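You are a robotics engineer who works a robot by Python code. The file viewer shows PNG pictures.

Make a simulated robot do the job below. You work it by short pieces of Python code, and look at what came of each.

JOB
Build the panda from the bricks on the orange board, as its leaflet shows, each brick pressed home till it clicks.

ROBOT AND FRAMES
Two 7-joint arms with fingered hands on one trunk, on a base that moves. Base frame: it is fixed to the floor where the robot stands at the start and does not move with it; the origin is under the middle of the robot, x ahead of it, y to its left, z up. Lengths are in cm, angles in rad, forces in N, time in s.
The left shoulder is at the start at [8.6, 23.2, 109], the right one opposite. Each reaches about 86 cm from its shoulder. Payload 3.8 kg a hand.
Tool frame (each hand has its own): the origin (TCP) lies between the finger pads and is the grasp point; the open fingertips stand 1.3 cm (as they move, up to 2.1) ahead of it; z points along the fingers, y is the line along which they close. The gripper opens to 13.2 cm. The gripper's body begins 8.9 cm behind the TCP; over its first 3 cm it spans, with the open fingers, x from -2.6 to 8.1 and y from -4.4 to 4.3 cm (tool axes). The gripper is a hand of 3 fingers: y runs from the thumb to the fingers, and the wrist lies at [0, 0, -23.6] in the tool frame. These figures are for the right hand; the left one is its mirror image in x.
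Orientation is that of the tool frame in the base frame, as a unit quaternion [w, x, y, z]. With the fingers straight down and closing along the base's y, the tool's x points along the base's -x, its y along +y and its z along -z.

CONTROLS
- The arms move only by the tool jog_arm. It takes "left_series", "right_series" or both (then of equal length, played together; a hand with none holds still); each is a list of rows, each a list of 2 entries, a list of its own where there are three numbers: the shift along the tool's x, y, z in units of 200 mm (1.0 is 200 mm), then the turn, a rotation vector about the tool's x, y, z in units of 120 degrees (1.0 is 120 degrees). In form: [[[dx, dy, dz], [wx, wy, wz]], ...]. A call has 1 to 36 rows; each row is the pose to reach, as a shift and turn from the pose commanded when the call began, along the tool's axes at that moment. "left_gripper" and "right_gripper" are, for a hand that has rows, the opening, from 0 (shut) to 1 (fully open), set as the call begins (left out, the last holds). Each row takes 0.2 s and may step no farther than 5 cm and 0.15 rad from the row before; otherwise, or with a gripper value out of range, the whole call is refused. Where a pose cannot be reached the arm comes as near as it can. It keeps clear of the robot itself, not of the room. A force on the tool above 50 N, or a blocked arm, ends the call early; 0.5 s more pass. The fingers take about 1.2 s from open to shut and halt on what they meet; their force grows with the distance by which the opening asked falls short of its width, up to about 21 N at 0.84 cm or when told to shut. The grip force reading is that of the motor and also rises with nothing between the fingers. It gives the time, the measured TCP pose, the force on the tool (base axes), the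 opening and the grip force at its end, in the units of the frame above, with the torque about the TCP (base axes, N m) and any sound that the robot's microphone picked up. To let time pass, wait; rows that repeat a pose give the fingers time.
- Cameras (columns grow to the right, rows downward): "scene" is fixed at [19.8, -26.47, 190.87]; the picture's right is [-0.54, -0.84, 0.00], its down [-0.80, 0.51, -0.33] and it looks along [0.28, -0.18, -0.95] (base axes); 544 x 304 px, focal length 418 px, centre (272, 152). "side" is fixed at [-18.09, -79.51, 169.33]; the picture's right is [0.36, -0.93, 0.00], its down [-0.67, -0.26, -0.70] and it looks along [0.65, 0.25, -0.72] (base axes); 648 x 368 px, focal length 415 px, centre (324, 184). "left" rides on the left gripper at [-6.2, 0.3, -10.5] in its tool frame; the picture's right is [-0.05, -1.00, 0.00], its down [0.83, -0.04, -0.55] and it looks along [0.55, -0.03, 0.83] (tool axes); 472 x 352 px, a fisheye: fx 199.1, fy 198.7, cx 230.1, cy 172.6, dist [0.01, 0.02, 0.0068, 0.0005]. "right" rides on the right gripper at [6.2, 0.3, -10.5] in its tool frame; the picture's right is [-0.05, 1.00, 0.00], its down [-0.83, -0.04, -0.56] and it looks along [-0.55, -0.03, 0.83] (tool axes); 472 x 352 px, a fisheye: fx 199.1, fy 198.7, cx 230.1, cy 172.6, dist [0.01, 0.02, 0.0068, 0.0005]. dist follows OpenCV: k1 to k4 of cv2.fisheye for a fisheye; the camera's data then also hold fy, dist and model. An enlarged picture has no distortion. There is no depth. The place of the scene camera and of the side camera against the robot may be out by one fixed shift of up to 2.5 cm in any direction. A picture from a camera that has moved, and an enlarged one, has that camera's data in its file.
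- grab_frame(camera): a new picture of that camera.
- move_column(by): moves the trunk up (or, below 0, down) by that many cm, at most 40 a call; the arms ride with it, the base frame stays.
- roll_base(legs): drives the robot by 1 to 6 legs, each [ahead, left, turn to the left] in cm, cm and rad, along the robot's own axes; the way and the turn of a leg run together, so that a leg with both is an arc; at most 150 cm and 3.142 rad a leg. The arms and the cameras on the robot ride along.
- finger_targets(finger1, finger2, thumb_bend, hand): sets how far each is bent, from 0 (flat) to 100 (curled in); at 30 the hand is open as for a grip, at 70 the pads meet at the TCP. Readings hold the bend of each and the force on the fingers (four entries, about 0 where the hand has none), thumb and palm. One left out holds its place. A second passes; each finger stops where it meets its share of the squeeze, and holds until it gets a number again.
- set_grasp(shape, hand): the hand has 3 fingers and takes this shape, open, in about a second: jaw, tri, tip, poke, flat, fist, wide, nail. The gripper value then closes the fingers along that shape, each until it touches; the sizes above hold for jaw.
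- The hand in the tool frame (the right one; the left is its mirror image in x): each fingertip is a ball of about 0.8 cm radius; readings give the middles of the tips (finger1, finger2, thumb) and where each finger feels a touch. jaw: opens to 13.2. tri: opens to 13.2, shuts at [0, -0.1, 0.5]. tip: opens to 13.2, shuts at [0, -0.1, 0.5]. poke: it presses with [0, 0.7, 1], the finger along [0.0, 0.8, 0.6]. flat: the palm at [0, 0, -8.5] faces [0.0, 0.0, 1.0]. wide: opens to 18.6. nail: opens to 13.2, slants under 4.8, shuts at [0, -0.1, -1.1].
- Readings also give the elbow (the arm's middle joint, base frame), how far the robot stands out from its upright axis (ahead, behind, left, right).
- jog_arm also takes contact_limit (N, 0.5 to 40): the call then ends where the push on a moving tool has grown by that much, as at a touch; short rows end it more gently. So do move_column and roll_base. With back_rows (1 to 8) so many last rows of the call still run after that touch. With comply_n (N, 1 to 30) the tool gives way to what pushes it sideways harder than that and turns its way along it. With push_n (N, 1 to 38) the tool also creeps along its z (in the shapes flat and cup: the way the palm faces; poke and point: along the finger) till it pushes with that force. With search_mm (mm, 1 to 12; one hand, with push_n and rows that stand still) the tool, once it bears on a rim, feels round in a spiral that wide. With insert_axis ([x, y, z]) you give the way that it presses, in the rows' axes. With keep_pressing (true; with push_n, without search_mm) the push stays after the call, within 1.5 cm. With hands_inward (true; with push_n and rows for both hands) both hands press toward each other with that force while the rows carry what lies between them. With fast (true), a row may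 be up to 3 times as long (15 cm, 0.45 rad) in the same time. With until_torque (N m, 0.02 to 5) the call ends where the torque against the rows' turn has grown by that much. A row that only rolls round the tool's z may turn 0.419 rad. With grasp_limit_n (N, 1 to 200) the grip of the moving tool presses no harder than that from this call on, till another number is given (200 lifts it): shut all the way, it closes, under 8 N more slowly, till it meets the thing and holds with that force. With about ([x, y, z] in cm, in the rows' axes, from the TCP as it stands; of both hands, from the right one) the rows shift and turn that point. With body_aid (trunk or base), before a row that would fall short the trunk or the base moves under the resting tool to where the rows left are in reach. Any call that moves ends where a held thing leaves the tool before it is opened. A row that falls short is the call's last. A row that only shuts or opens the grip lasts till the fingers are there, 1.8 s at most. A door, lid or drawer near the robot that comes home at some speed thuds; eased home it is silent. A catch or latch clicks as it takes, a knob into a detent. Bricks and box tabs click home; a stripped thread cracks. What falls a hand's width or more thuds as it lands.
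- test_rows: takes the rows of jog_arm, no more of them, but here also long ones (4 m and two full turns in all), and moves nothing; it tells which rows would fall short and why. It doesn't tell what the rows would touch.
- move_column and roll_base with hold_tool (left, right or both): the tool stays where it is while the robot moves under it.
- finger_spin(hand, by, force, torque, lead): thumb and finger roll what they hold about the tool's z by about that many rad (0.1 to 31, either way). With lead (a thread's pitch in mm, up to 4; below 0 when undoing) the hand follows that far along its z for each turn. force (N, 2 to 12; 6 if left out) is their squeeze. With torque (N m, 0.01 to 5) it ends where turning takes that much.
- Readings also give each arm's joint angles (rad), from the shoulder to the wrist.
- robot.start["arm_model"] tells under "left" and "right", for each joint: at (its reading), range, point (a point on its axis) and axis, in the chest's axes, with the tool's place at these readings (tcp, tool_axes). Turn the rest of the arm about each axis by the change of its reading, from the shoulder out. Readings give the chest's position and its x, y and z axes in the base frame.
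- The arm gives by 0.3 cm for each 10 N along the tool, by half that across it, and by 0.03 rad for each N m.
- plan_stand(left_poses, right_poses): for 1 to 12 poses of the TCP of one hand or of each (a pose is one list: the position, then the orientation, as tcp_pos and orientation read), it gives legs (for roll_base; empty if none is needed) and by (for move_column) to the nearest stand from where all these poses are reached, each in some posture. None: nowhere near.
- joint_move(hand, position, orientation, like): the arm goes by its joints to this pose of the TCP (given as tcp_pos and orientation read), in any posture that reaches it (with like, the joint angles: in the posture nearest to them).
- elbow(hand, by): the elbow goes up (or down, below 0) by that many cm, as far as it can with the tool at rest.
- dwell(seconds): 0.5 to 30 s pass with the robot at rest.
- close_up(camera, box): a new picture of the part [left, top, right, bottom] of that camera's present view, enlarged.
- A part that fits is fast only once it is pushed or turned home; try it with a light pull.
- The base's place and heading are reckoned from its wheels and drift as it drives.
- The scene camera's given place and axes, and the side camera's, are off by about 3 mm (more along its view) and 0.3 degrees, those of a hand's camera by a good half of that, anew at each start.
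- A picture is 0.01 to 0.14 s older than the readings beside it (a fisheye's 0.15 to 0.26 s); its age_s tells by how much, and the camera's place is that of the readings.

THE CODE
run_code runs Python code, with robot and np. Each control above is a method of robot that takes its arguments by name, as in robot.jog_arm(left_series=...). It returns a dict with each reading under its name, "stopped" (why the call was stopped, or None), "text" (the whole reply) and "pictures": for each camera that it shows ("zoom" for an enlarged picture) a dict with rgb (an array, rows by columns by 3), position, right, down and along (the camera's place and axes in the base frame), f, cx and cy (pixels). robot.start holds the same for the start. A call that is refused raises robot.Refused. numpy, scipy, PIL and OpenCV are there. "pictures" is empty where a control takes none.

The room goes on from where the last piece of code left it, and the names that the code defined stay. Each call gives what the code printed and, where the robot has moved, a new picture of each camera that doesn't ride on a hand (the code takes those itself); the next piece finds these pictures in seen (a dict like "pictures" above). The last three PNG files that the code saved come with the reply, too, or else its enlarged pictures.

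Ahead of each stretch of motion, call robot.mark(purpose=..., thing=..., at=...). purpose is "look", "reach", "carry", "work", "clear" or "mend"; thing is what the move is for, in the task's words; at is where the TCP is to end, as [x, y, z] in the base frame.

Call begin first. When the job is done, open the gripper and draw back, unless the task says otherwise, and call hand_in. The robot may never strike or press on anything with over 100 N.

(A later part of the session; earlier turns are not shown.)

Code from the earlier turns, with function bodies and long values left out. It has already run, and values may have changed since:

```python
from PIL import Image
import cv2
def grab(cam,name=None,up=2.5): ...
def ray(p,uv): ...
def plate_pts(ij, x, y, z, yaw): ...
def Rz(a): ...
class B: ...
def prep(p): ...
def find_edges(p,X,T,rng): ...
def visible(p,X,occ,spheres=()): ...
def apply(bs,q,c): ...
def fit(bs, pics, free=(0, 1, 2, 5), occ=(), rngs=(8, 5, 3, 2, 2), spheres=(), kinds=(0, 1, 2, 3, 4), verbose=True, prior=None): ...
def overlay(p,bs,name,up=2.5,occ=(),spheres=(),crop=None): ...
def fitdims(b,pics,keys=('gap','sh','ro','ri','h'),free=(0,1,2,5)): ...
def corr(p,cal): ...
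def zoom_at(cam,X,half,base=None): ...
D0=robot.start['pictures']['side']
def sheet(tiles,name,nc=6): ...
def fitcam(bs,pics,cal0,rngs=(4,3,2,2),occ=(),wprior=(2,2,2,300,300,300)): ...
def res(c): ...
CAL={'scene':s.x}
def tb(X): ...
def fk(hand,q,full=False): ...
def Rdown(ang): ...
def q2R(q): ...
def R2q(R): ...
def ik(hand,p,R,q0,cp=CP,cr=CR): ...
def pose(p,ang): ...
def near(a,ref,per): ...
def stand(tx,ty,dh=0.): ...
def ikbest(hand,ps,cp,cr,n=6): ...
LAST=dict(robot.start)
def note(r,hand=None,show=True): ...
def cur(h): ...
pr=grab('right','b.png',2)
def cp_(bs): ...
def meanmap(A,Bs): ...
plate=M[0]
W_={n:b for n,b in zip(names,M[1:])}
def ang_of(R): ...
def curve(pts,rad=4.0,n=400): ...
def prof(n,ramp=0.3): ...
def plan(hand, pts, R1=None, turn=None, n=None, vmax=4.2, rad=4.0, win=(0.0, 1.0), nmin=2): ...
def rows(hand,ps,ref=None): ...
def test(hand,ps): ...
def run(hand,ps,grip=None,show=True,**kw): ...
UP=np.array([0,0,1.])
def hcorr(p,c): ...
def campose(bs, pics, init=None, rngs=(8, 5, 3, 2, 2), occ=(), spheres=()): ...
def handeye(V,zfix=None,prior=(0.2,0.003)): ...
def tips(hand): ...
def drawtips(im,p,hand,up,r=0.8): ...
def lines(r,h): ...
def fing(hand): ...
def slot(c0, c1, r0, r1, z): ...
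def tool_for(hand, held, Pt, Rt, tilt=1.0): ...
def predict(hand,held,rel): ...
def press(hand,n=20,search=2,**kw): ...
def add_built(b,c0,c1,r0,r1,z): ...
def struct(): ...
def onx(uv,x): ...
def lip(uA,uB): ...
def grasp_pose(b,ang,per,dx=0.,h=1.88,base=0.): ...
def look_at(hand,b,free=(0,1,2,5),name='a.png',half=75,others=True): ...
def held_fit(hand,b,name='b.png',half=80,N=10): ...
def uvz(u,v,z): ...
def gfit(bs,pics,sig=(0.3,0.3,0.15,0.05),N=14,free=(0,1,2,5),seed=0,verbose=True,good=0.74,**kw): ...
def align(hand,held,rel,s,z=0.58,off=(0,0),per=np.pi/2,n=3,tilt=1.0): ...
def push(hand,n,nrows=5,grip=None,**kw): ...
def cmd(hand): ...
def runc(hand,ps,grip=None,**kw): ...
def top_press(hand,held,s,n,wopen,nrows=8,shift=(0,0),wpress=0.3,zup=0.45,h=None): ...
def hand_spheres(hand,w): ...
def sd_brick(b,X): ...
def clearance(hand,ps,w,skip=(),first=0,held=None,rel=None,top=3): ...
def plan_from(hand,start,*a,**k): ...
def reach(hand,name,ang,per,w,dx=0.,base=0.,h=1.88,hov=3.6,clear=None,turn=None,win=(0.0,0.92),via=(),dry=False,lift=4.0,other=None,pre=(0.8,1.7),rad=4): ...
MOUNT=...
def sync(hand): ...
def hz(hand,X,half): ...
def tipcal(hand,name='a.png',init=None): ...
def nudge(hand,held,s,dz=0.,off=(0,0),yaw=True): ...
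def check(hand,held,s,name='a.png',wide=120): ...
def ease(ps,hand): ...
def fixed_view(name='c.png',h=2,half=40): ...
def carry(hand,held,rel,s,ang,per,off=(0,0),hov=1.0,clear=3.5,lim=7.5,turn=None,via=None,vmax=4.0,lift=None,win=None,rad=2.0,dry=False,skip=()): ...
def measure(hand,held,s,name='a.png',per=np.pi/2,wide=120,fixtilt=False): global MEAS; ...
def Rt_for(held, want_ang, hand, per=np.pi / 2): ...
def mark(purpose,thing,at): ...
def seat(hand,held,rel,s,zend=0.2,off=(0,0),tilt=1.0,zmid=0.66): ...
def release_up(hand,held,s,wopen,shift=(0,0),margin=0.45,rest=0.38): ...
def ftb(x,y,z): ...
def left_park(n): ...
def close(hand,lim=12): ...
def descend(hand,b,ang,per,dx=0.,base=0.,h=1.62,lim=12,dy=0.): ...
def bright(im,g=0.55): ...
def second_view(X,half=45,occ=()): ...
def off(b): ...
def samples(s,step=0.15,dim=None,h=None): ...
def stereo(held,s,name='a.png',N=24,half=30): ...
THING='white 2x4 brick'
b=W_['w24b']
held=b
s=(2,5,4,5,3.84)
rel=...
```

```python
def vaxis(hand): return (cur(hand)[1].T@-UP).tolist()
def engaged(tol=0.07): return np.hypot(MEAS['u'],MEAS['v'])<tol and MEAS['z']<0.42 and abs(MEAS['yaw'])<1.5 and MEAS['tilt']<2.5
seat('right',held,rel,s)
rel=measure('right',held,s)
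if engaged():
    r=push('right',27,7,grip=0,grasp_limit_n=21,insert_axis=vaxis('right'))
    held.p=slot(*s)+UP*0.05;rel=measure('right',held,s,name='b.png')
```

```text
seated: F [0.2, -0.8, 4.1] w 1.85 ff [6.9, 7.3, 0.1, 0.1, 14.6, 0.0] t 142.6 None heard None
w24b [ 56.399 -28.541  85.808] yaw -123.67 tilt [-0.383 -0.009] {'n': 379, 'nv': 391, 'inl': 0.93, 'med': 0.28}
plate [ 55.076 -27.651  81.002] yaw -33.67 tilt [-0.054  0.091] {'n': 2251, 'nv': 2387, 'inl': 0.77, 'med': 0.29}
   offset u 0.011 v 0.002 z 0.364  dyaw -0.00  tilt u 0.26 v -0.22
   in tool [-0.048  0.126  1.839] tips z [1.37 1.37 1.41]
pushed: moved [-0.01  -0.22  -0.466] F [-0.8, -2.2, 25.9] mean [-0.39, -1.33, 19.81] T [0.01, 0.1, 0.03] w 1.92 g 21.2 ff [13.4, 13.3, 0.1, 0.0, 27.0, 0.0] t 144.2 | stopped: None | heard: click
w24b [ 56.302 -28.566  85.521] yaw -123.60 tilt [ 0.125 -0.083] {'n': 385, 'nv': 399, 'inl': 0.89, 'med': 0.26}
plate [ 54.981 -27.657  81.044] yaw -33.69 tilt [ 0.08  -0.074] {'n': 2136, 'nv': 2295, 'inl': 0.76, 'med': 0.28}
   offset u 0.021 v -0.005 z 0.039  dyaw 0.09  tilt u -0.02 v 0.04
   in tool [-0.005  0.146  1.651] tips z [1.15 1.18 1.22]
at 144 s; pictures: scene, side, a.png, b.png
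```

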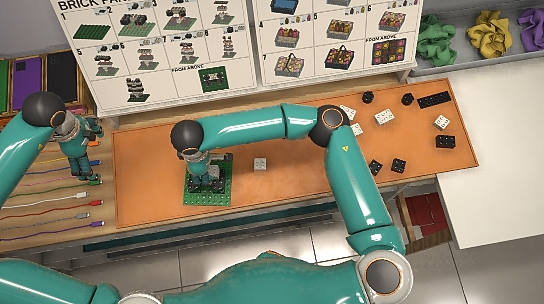

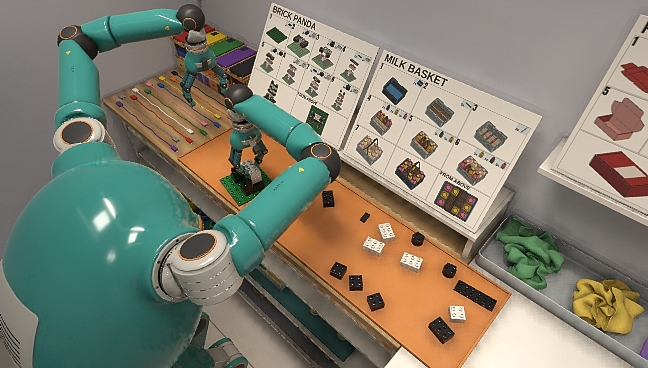

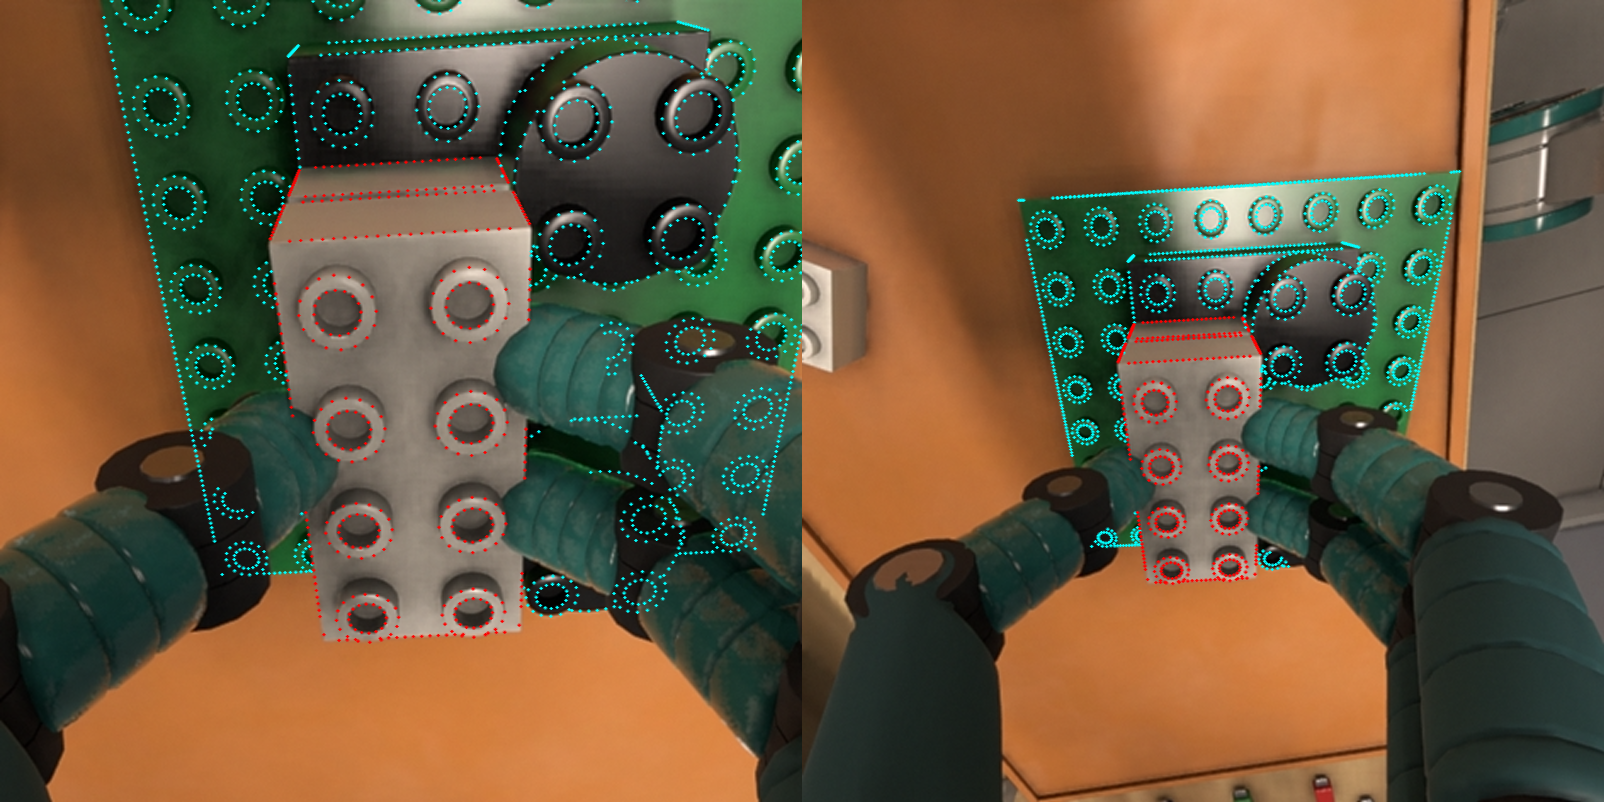

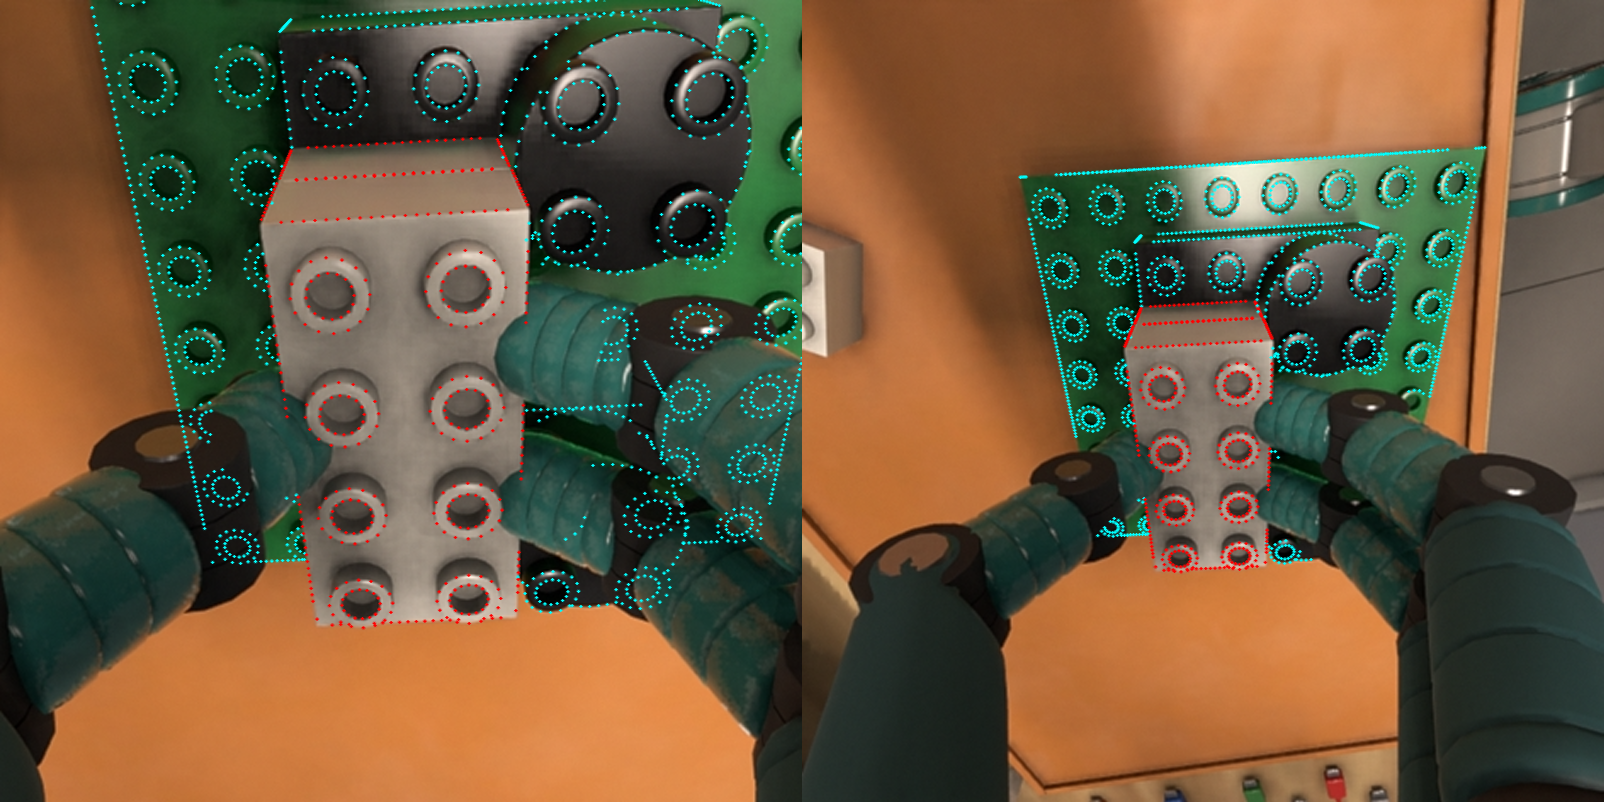

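```python
add_built(held,*s);del W_['w24b'];plate.R=Rz(plate.yaw);plate.p[2]=81.03
p,R=cur('right')
mark('clear',THING,p+UP*4.5)
r=runc('right',[(p+UP*z,R) for z in(-0.2,0.05,1.0,2.6,4.0,4.5)],grip=4.5/13.2)
THING='black 2x6 plate'
b=W_['p26'];mark('reach',THING,b.p+UP*0.5)
r=note(robot.set_grasp(shape='nail',hand='right'),'right');print(r['right_fingertips'])
reach('right','p26',np.radians(164),np.pi,4.3,base=np.pi/2,h=0.4,hov=4.2,clear=7.5,pre=(),lift=0)
print(LAST['right_fingertips'],LAST['right_bend'])
look_at('right',b,half=95);grab('right','b.png',2)
zz=zoom_at('side',b.p+UP*3,45,corr(D0,CAL['side']));Image.fromarray(cv2.resize(zz['rgb'],None,fx=2,fy=2,interpolation=cv2.INTER_CUBIC)).save('c.png')
```

```text
[147.3] right p [56.4, -28.79, 91.23] ang 146.05 lean [-0.76 -0.28] F [-0.1, 0.3, 0.4] T [-0.02, 0.0, -0.01] w 13.08 g 0.1
[[1.15, 7.24, 0.61], [-1.16, 7.15, 0.65], [0.04, -7.42, 0.51]]
25 rows, heading 164.2; every row is in reach
 way [('leaflet', (1.42, 18, 6)), ('shelf', (1.61, 18, 5)), ('built:w24b', (2.0, 2, 9))]  at grasp [('w22d', (-0.02, 0, 13)), ('shelf', (4.56, 0, 8)), ('leaflet', (5.01, 0, 27))]
reached: p [41.75, -96.1, 85.62] want [ 41.446 -95.897  85.6  ] w 4.21 q [1.513, 1.506, -1.042, 1.009, -1.475, 1.55, -0.236] t 153.1 None None
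[[1.21, 2.91, -1.13], [-1.15, 2.92, -1.11], [0.01, -3.1, -1.14]] [61.0, 61.0, 43.0]
p26 [ 41.434 -95.912  81.105] yaw -105.74 tilt [0. 0.] {'n': 562, 'nv': 587, 'inl': 0.81, 'med': 0.25}
   moved from map [-0.06  -0.001  0.105] 0.02
at 153 s; pictures: scene, side, a.png, b.png, c.png
```

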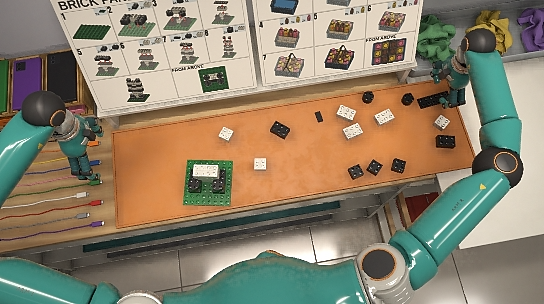

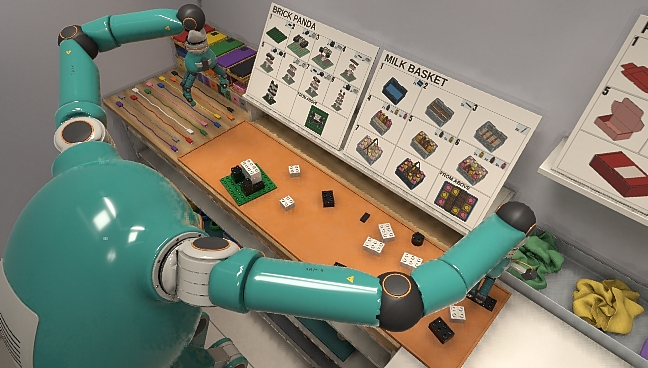

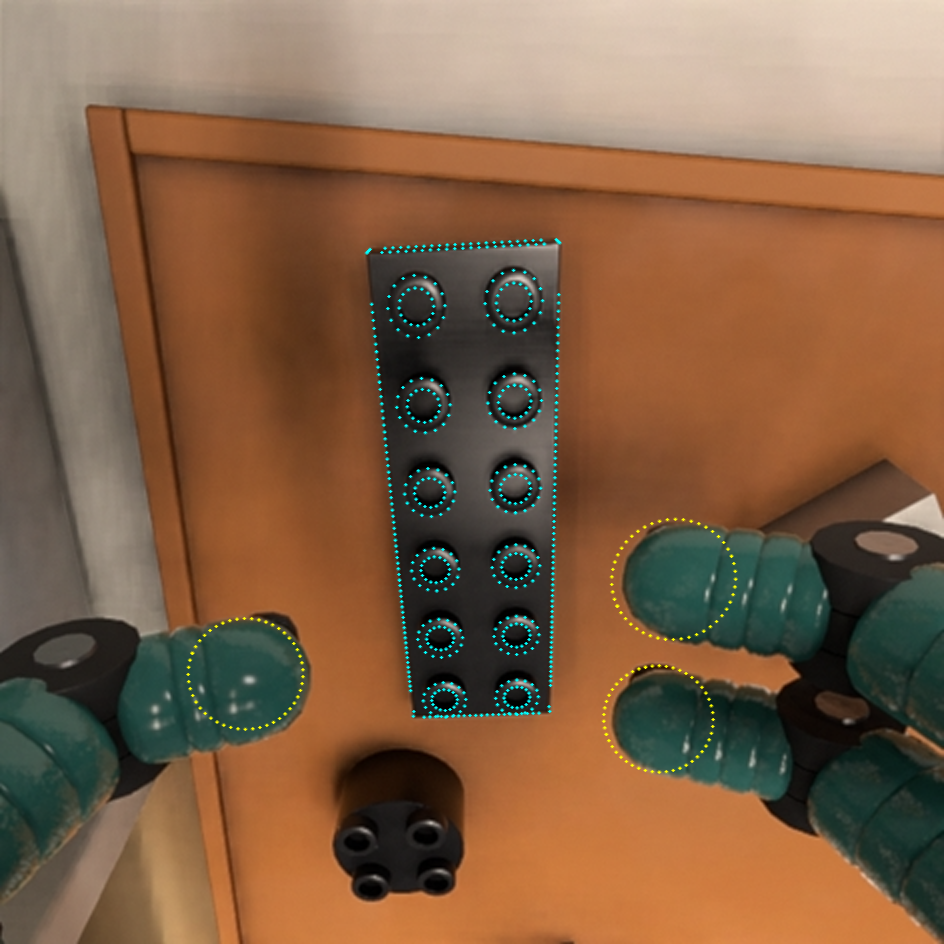

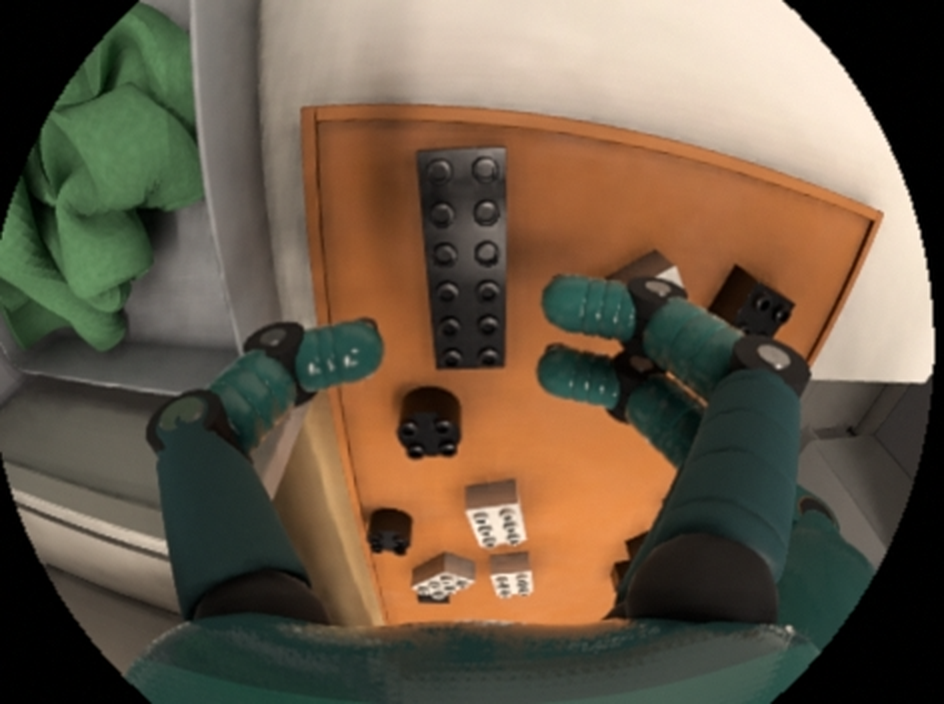

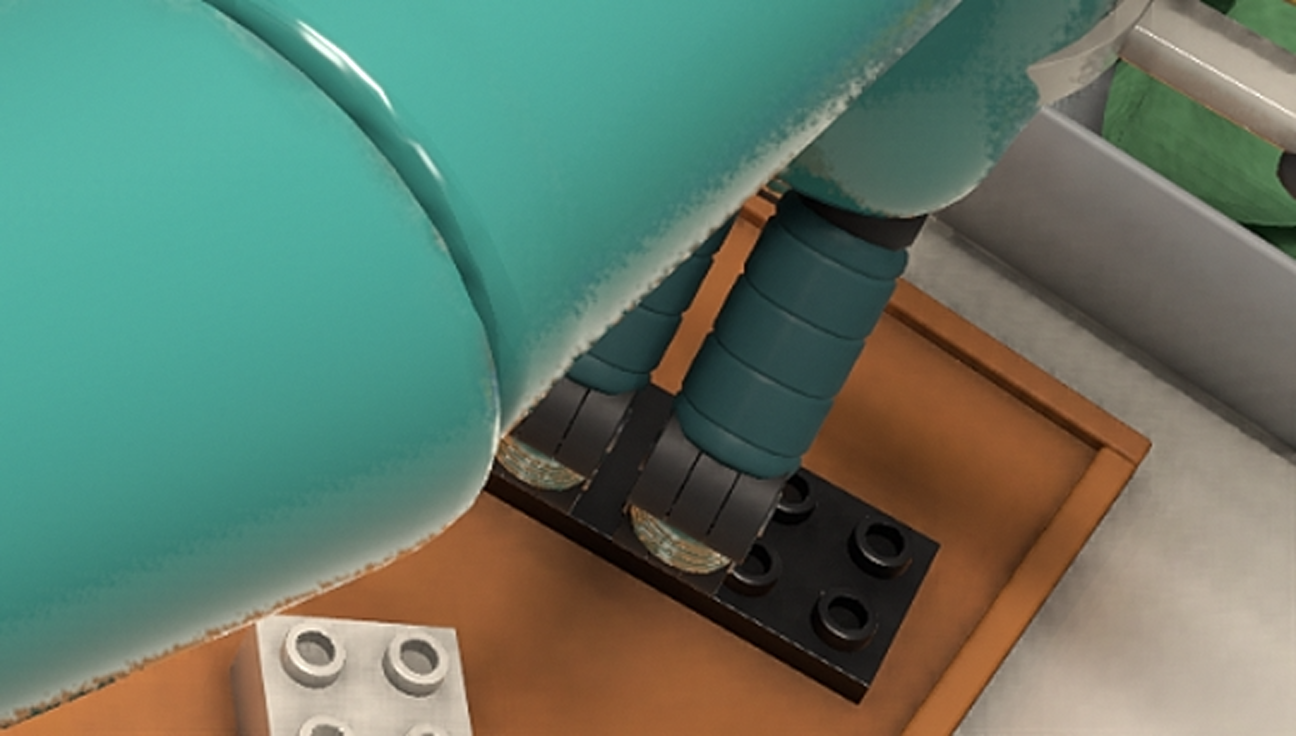

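```python
t,Mm=MOUNT['right'];camr=dict(pr,position=t,right=Mm[0],down=Mm[1],along=Mm[2])
def onx(uv,x,c=None): c=c or camr;d=ray(c,np.array(uv)/2.);return c['position']+d*(x-c['position'][0])/d[0]
print('finger joints',onx((657,289),2.2),onx((770,353),2.35),'thumb',onx((270,339),1.0),onx((183,412),1.15))
w22=W_['w22d'];zq=hz('right',w22.p+UP,50);wq=w22.copy();gfit(wq,zq,free=(0,1,5),spheres=[],N=6)
g,Rg=grasp_pose(b,np.radians(164),np.pi,0,0,np.pi/2)
C=np.array([(x,y,0) for x in(-1.6,1.6) for y in(-1.6,1.6)])
print('w22d corners in the tool',((C@w22.R.T+w22.p)-g)@Rg)
print('r3 in the tool',(W_['r3'].p-g)@Rg)
```

```text
finger joints [ 2.2    4.875 -2.431] [ 2.35   6.065 -5.467] thumb [ 1.    -5.178 -1.98 ] [ 1.15  -6.155 -5.133]
w22d [ 34.77  -92.261  81.067] yaw -159.80 tilt [0. 0.] {'n': 88, 'nv': 286, 'inl': 0.21, 'med': 0.45}
w22d corners in the tool [[-3.662  6.937  0.105]
 [-0.93   5.271  0.105]
 [-1.996  9.669  0.105]
 [ 0.736  8.003  0.105]]
r3 in the tool [-7.757 -2.2    0.105]
at 153 s; pictures: 443_zoom.png
```

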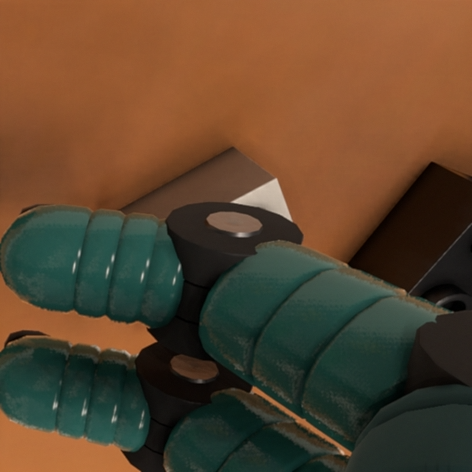

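```python
W_['p26'].p[2]=81.05
g,Rg=grasp_pose(b,np.radians(164),np.pi,1.9,0.1,np.pi/2);g=g+Rg[:,1]*0.02
mark('reach',THING,g)
r=run('right',plan('right',[g+UP*2.8,g],Rg,n=6,rad=1.5))
if np.linalg.norm(r['right_contact_force'])<3:
    r=push('right',3,2)
print(r['right_fingertips'],r.get('right_touch'),r['right_tcp_pos'])
z=hz('right',cur('right')[0],80);Image.fromarray(bright(cv2.resize(z['rgb'],None,fx=2.2,fy=2.2,interpolation=cv2.INTER_CUBIC),0.7)).save('a.png')
bq=b.copy();gfit(bq,z,N=4,spheres=fing('right')[::8]);print(((tips('right')-bq.p)@bq.R))
```

```text
[154.6] right p [40.96, -97.8, 81.06] ang 164.06 lean [-0.11 -0.23] F [-0.5, 0.3, -0.3] T [0.02, 0.03, 0.0] w 4.21 g 0.0
   {"right joints allow a turn about the tool's z of": [3.316, -2.618]}
pushed: moved [-0.2   0.07 -0.24] F [0.3, 0.3, 0.8] mean [0.08, -0.23, -0.19] T [-0.02, 0.02, 0.03] w 4.21 g 0.1 ff [0.0, 0.0, 0.1, 0.2, 0.0, 0.0] t 155.3 | stopped: None | heard: None
[[1.21, 2.91, -1.13], [-1.15, 2.92, -1.11], [0.01, -3.1, -1.14]] None [40.76, -97.73, 80.82]
p26 [ 41.395 -95.917  80.794] yaw -105.74 tilt [0. 0.] {'n': 534, 'nv': 575, 'inl': 0.83, 'med': 0.26}
[[ 3.067 -3.021  1.137]
 [ 0.707 -3.028  1.102]
 [ 1.876  2.991  1.135]]
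at 155 s; pictures: scene, side, a.png
```

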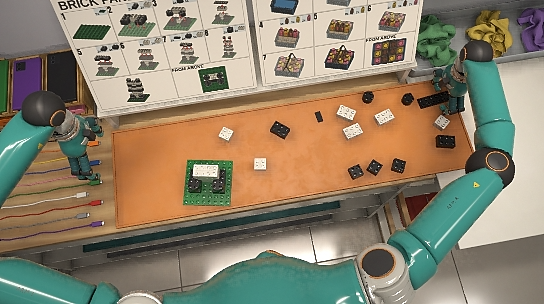

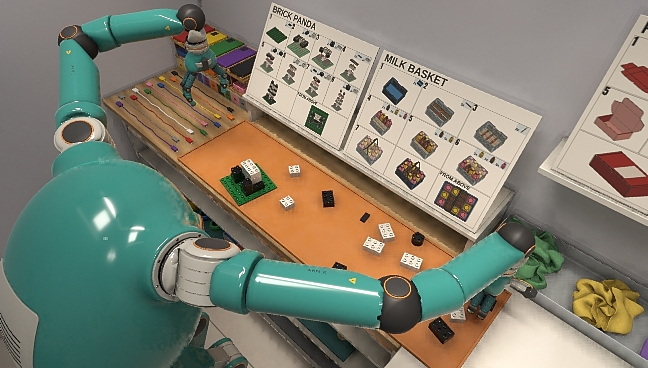

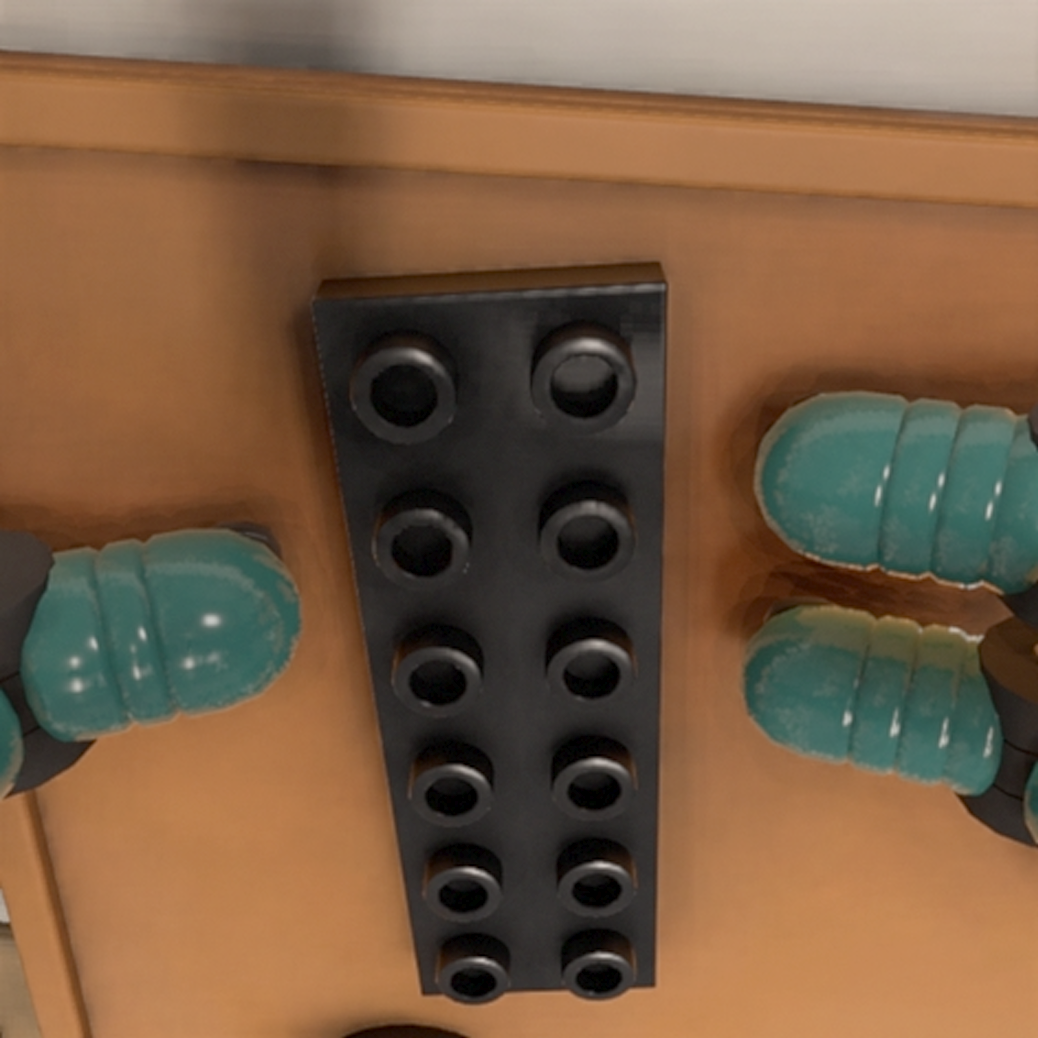

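```python
r=push('right',3,3);print(r['right_fingertips'],r.get('right_touch'),r['right_tcp_pos'])
if r['right_contact_force'][2]>1.5:
    r=push('right',3,2,grip=0,grasp_limit_n=5);print(r['right_fingertips'],r.get('right_touch'),r['right_tcp_pos'])
z=hz('right',cur('right')[0],80);Image.fromarray(bright(cv2.resize(z['rgb'],None,fx=2.2,fy=2.2,interpolation=cv2.INTER_CUBIC),0.7)).save('a.png')
bq=b.copy();gfit(bq,z,N=4,free=range(6),spheres=fing('right')[::8]);print(((tips('right')-bq.p)@bq.R))
```

```text
pushed: moved [ 0.028 -0.054 -0.181] F [-0.3, 0.4, 1.0] mean [-0.2, 0.21, 0.43] T [0.02, 0.02, -0.04] w 4.21 g 0.0 ff [0.6, 0.4, 0.0, 0.1, 0.0, 0.0] t 156.2 | stopped: None | heard: None
[[1.21, 2.91, -1.13], [-1.15, 2.92, -1.11], [0.01, -3.1, -1.14]] [[0.96, 2.52, -0.21], [-1.53, 2.56, -0.27], None] [40.81, -97.74, 80.61]
p26 [ 41.45  -95.716  81.029] yaw -105.87 tilt [ 0.024 -0.371] {'n': 505, 'nv': 537, 'inl': 0.86, 'med': 0.22}
[[ 3.092 -3.036  0.741]
 [ 0.733 -3.043  0.696]
 [ 1.901  2.975  0.749]]
at 156 s; pictures: scene, side, a.png
```

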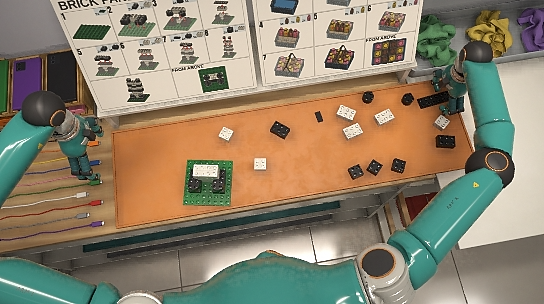

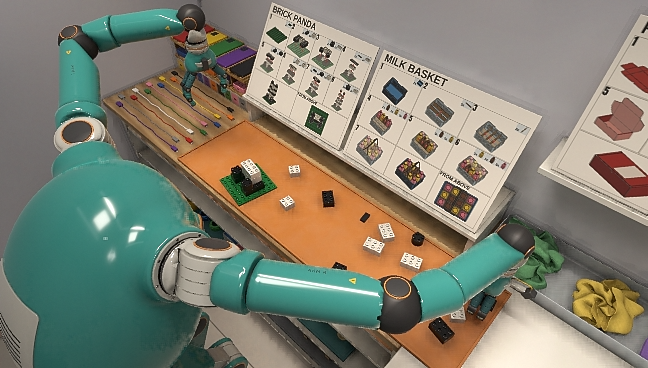

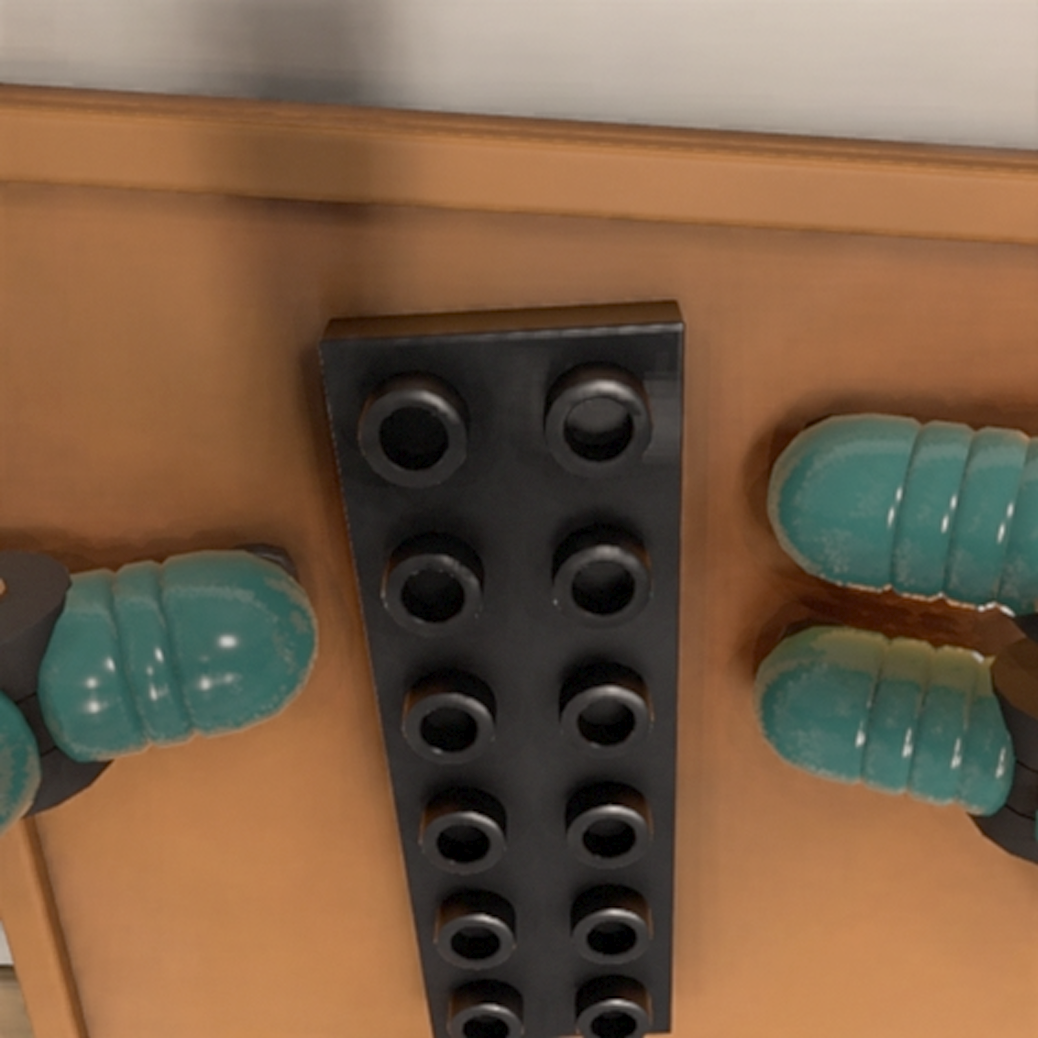

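```python
r=push('right',3,3,grip=0,grasp_limit_n=5);print(r['right_fingertips'],r.get('right_touch'),r['right_tcp_pos'])
z=hz('right',cur('right')[0],80)
bq=b.copy();gfit(bq,z,N=4,free=range(6),spheres=fing('right')[::8]);print(((tips('right')-bq.p)@bq.R))
overlay(dict(z,rgb=bright(z['rgb'],0.7)),bq,'a.png',up=2.2);
```

```text
pushed: moved [ 0.057 -0.304 -0.091] F [0.1, -0.1, 3.1] mean [-0.03, -0.15, 3.04] T [0.01, -0.03, -0.01] w 2.41 g 5.5 ff [2.5, 2.5, 0.1, 0.0, 6.4, 0.1] t 158.4 | stopped: None | heard: None
[[1.17, 1.84, -1.1], [-1.23, 1.79, -1.0], [-0.06, -2.33, -1.19]] [[1.08, 1.38, -0.9], [-1.22, 1.33, -0.77], [-0.23, -1.79, -0.71]] [40.87, -97.81, 80.53]
p26 [ 41.553 -95.791  80.962] yaw -106.28 tilt [ 0.041 -0.21 ] {'n': 455, 'nv': 489, 'inl': 0.86, 'med': 0.23}
[[ 3.093 -2.017  0.558]
 [ 0.693 -1.982  0.432]
 [ 1.835  2.145  0.642]]
at 158 s; pictures: scene, side, a.png
```

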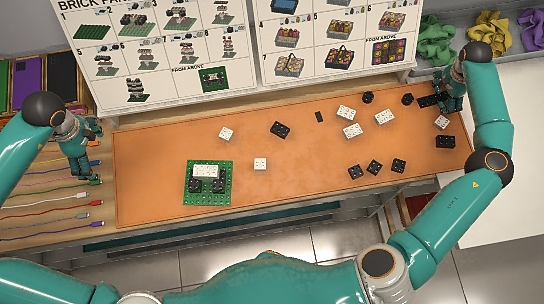

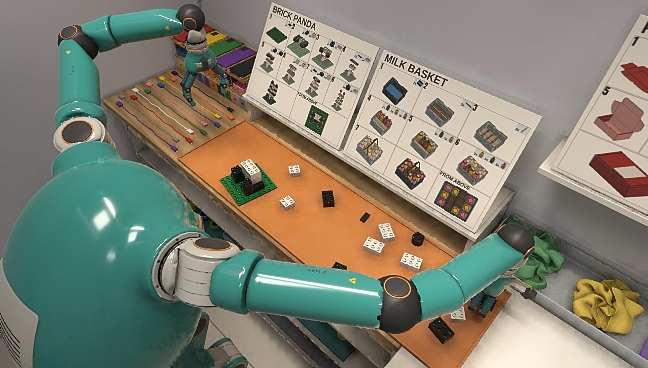

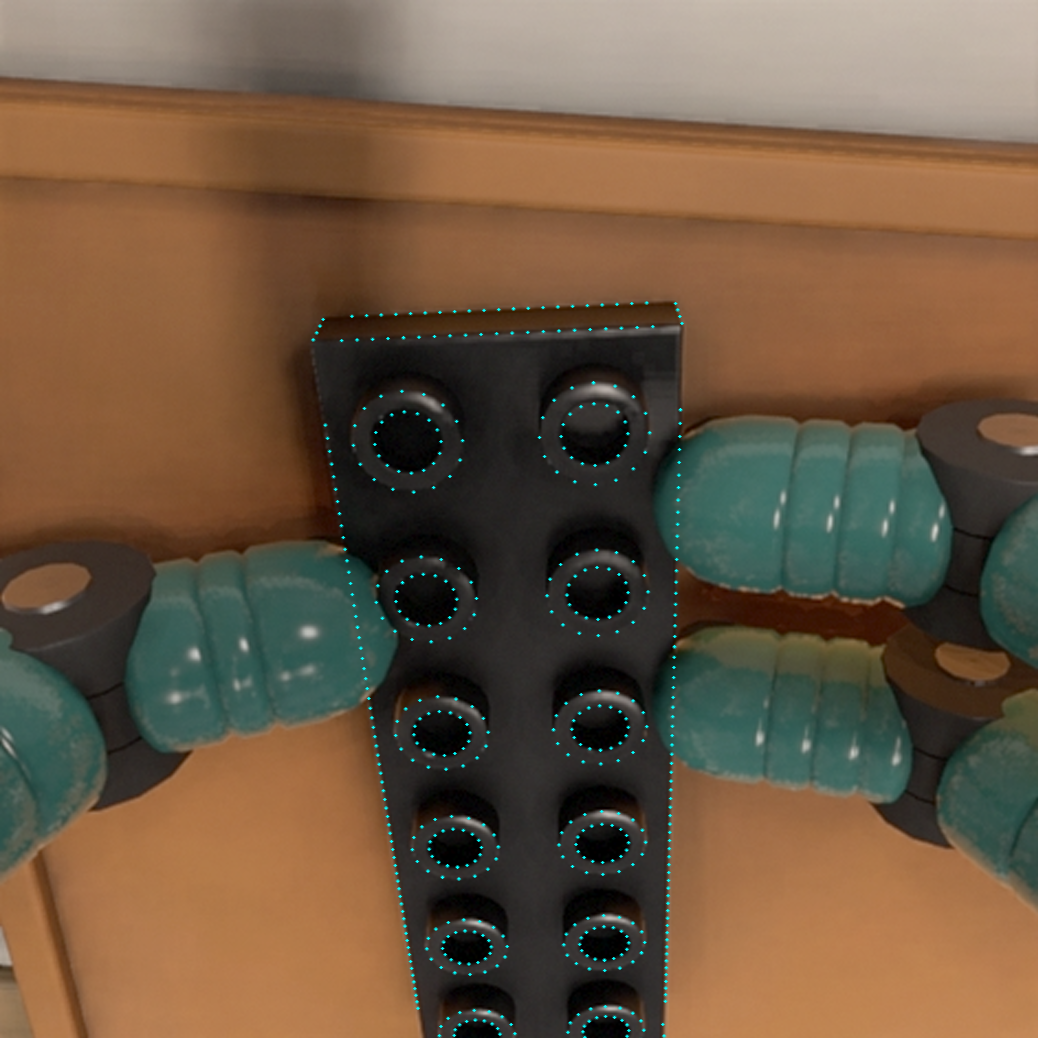

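```python
_hs=hand_spheres
def hand_spheres(hand,w):
    if LAST[hand+'_shape']!='nail': return _hs(hand,w)
    d=(w-4.2)/2;out=[]
    ch=[[(0,-3.1-d,-1.14,0.88),(0,-5.18-0.95*d,-1.98,1.15),(0,-6.15-0.55*d,-5.13,1.35),(0,-3.4,-9.5,1.5)]]
    for x in(-1.2,1.2): ch.append([(x,2.92+d,-1.12,0.8),(x,4.88+0.95*d,-2.43,1.1),(x,6.07+0.55*d,-5.47,1.3),(x,3.3,-9.3,1.4)])
    for c in ch:
        c=np.array(c)
        for a,b in zip(c,c[1:]): out+=[a+(b-a)*t for t in(0,.33,.67)]
    return np.vstack([out,_hs(hand,w)[27:]])
def carry(hand,held,rel,s,ang,per=None,off=(0,0),hov=1.0,clear=3.5,lim=12,turn=None,via=None,vmax=4.0,lift=None,win=None,rad=4.0,dry=False,skip=(),pre=(),w=2.2):
    Pt=slot(*s);Rt=Rt_for(held,ang,hand)
    pt,R1=tool_for(hand,held,Pt+uvz(off[0],off[1],hov),Rt)
    p,R=cur(hand);zc=pt[2]-hov+clear
    ps=[(p+UP*z,R) for z in pre];s0=ps[-1] if ps else (p,R)
    pts=[np.r_[p[:2],max(p[2]+3.5,zc) if lift is None else p[2]+lift]]+(list(via) if via is not None else [])+[np.r_[pt[:2],zc],pt]
    ps=ps+ease(plan_from(hand,s0,pts,R1,vmax=vmax,rad=rad,turn=turn,win=win or (0.12,0.85)),hand)
    t=test(hand,ps);cl=clearance(hand,ps,w,skip=(held.name,)+tuple(skip),first=1,held=held,rel=rel,top=5);print(len(ps),'rows to heading %.1f'%np.degrees(ang_of(R1)),cl)
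    if not t.startswith('every row'): print(t);return None
    if dry or cl[0][1][0]<0.15: return None
    mark('carry',THING,pt-UP*hov)
    r=runc(hand,ps,grip=0,grasp_limit_n=lim)
    print('carried: p',r[hand+'_tcp_pos'],'want',pt,'F',r[hand+'_contact_force'],'w',r[hand+'_width'],'g',r[hand+'_grip_force'],'ff',r[hand+'_finger forces'],'q',r[hand+'_joint angles'],'t',r['time_s'],r.get('stopped'),r.get('heard'))
    predict(hand,held,rel);return r
b.p=bq.p;b.R=bq.R;held=b;p,R=cur('right');rel=(R.T@(held.p-p),R.T@held.R);s=(1,6,4,5,5.76)
r=carry('right',held,rel,s,plate.yaw+np.pi,hov=1.15,clear=3.0,lim=7,pre=(0.3,1.1,1.9),lift=4.5,via=[ftb(84,15.5,87.5)],w=2.4)
if r and r['right_width']>1.5: rel=measure('right',held,s)
```

```text
29 rows to heading 146.7 [('built:w24b', (0.63, 28, 0)), ('w22d', (1.04, 1, 12)), ('r3', (1.25, 3, 39)), ('built:r1', (2.42, 28, 18)), ('built:w24a', (2.44, 28, 0))]
carried: p [55.24, -30.29, 88.39] want [ 55.094 -30.044  87.989] F [-0.2, -0.3, -0.5] w 2.17 g 6.9 ff [3.0, 3.3, 0.0, 0.1, 9.7, 0.1] q [1.981, 0.452, -1.155, 1.672, -1.58, 1.714, 1.831] t 164.3 None None
p26 [ 56.349 -28.712  88.741] yaw -123.37 tilt [-4.729  2.46 ] {'n': 472, 'nv': 512, 'inl': 0.84, 'med': 0.27}
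plate [ 54.879 -27.74   81.024] yaw -33.90 tilt [-0.044 -0.046] {'n': 1477, 'nv': 1564, 'inl': 0.81, 'med': 0.25}
   offset u -0.022 v 0.164 z 1.357  dyaw 0.53  tilt u 0.53 v -5.29
   in tool [-1.911 -0.296 -0.332] tips z [1.01 0.99 0.66]
at 164 s; pictures: scene, side, a.png
```

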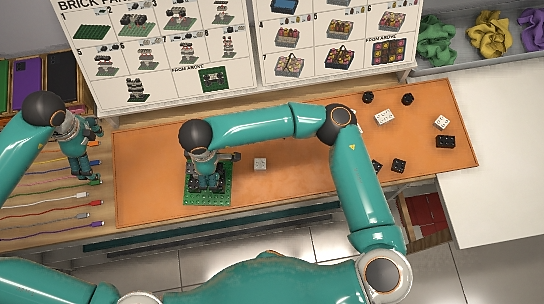

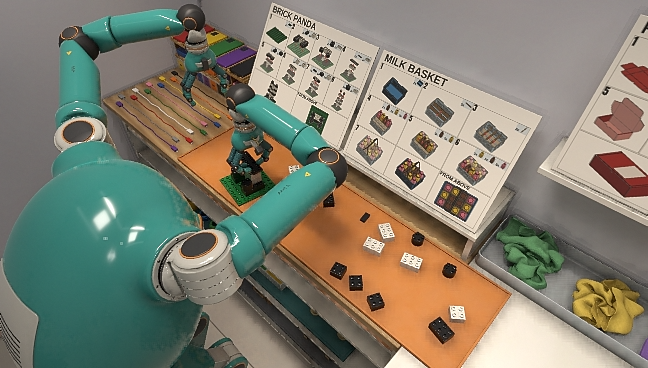

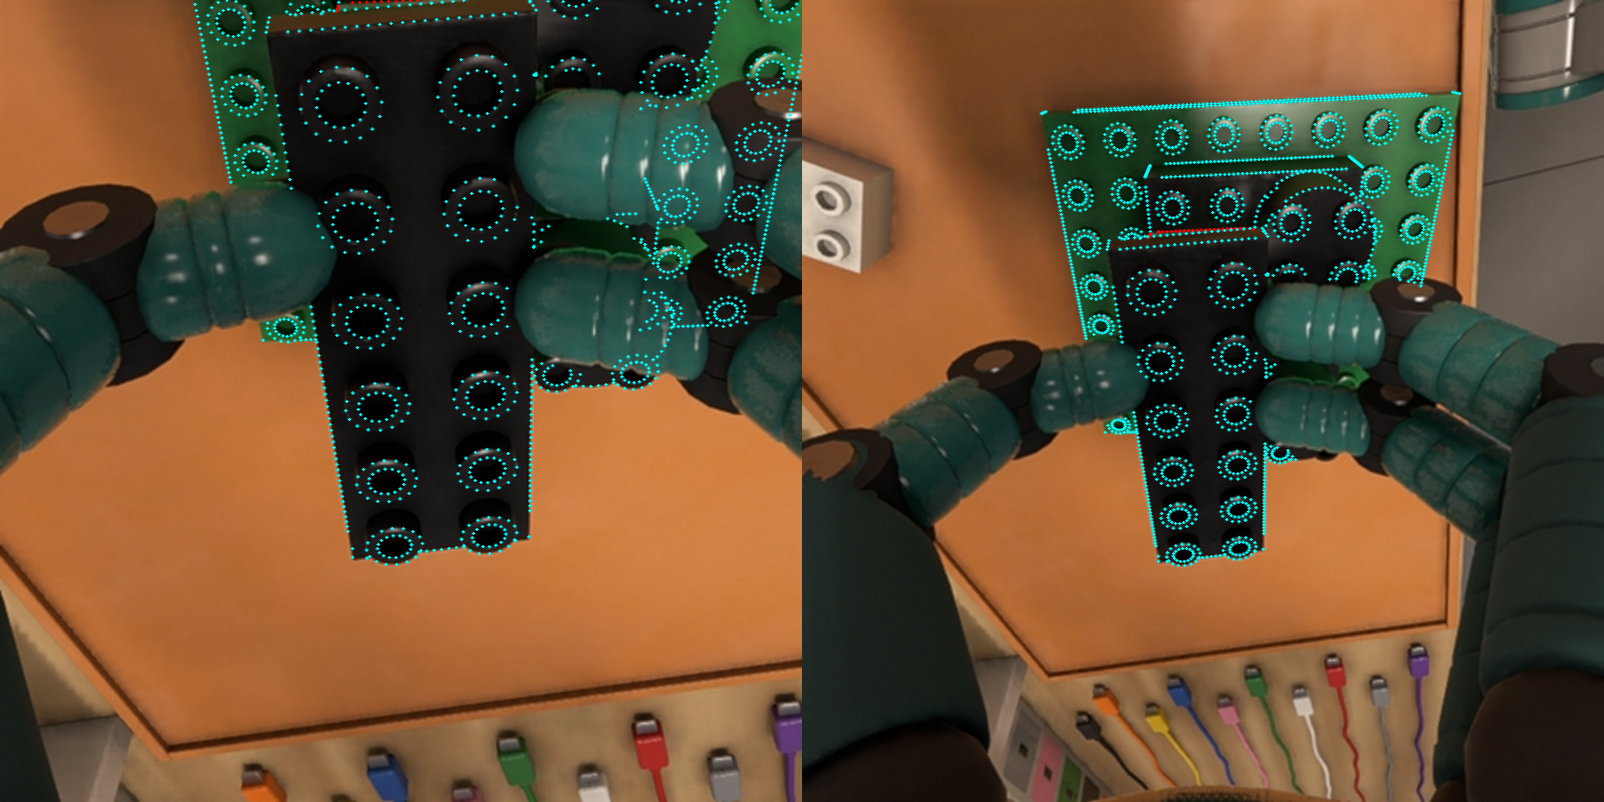

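```python
import inspect
rel=measure('right',held,s)
print(cur('right')[0], held.p, held.h)
im=grab('right'); 
Image.fromarray(im['rgb']).resize((944,704)).save('b.png')
```

```text
p26 [ 56.348 -28.714  88.741] yaw -123.37 tilt [-4.743  2.436] {'n': 483, 'nv': 524, 'inl': 0.82, 'med': 0.28}
plate [ 54.881 -27.737  81.021] yaw -33.90 tilt [-0.044 -0.042] {'n': 1556, 'nv': 1647, 'inl': 0.81, 'med': 0.24}
   offset u -0.015 v 0.163 z 1.360  dyaw 0.52  tilt u 0.56 v -5.28
   in tool [-1.909 -0.295 -0.331] tips z [1.01 0.99 0.66]
[ 55.052 -30.148  88.415] [ 56.348 -28.714  88.741] 0.64
at 164 s; pictures: a.png, b.png
```

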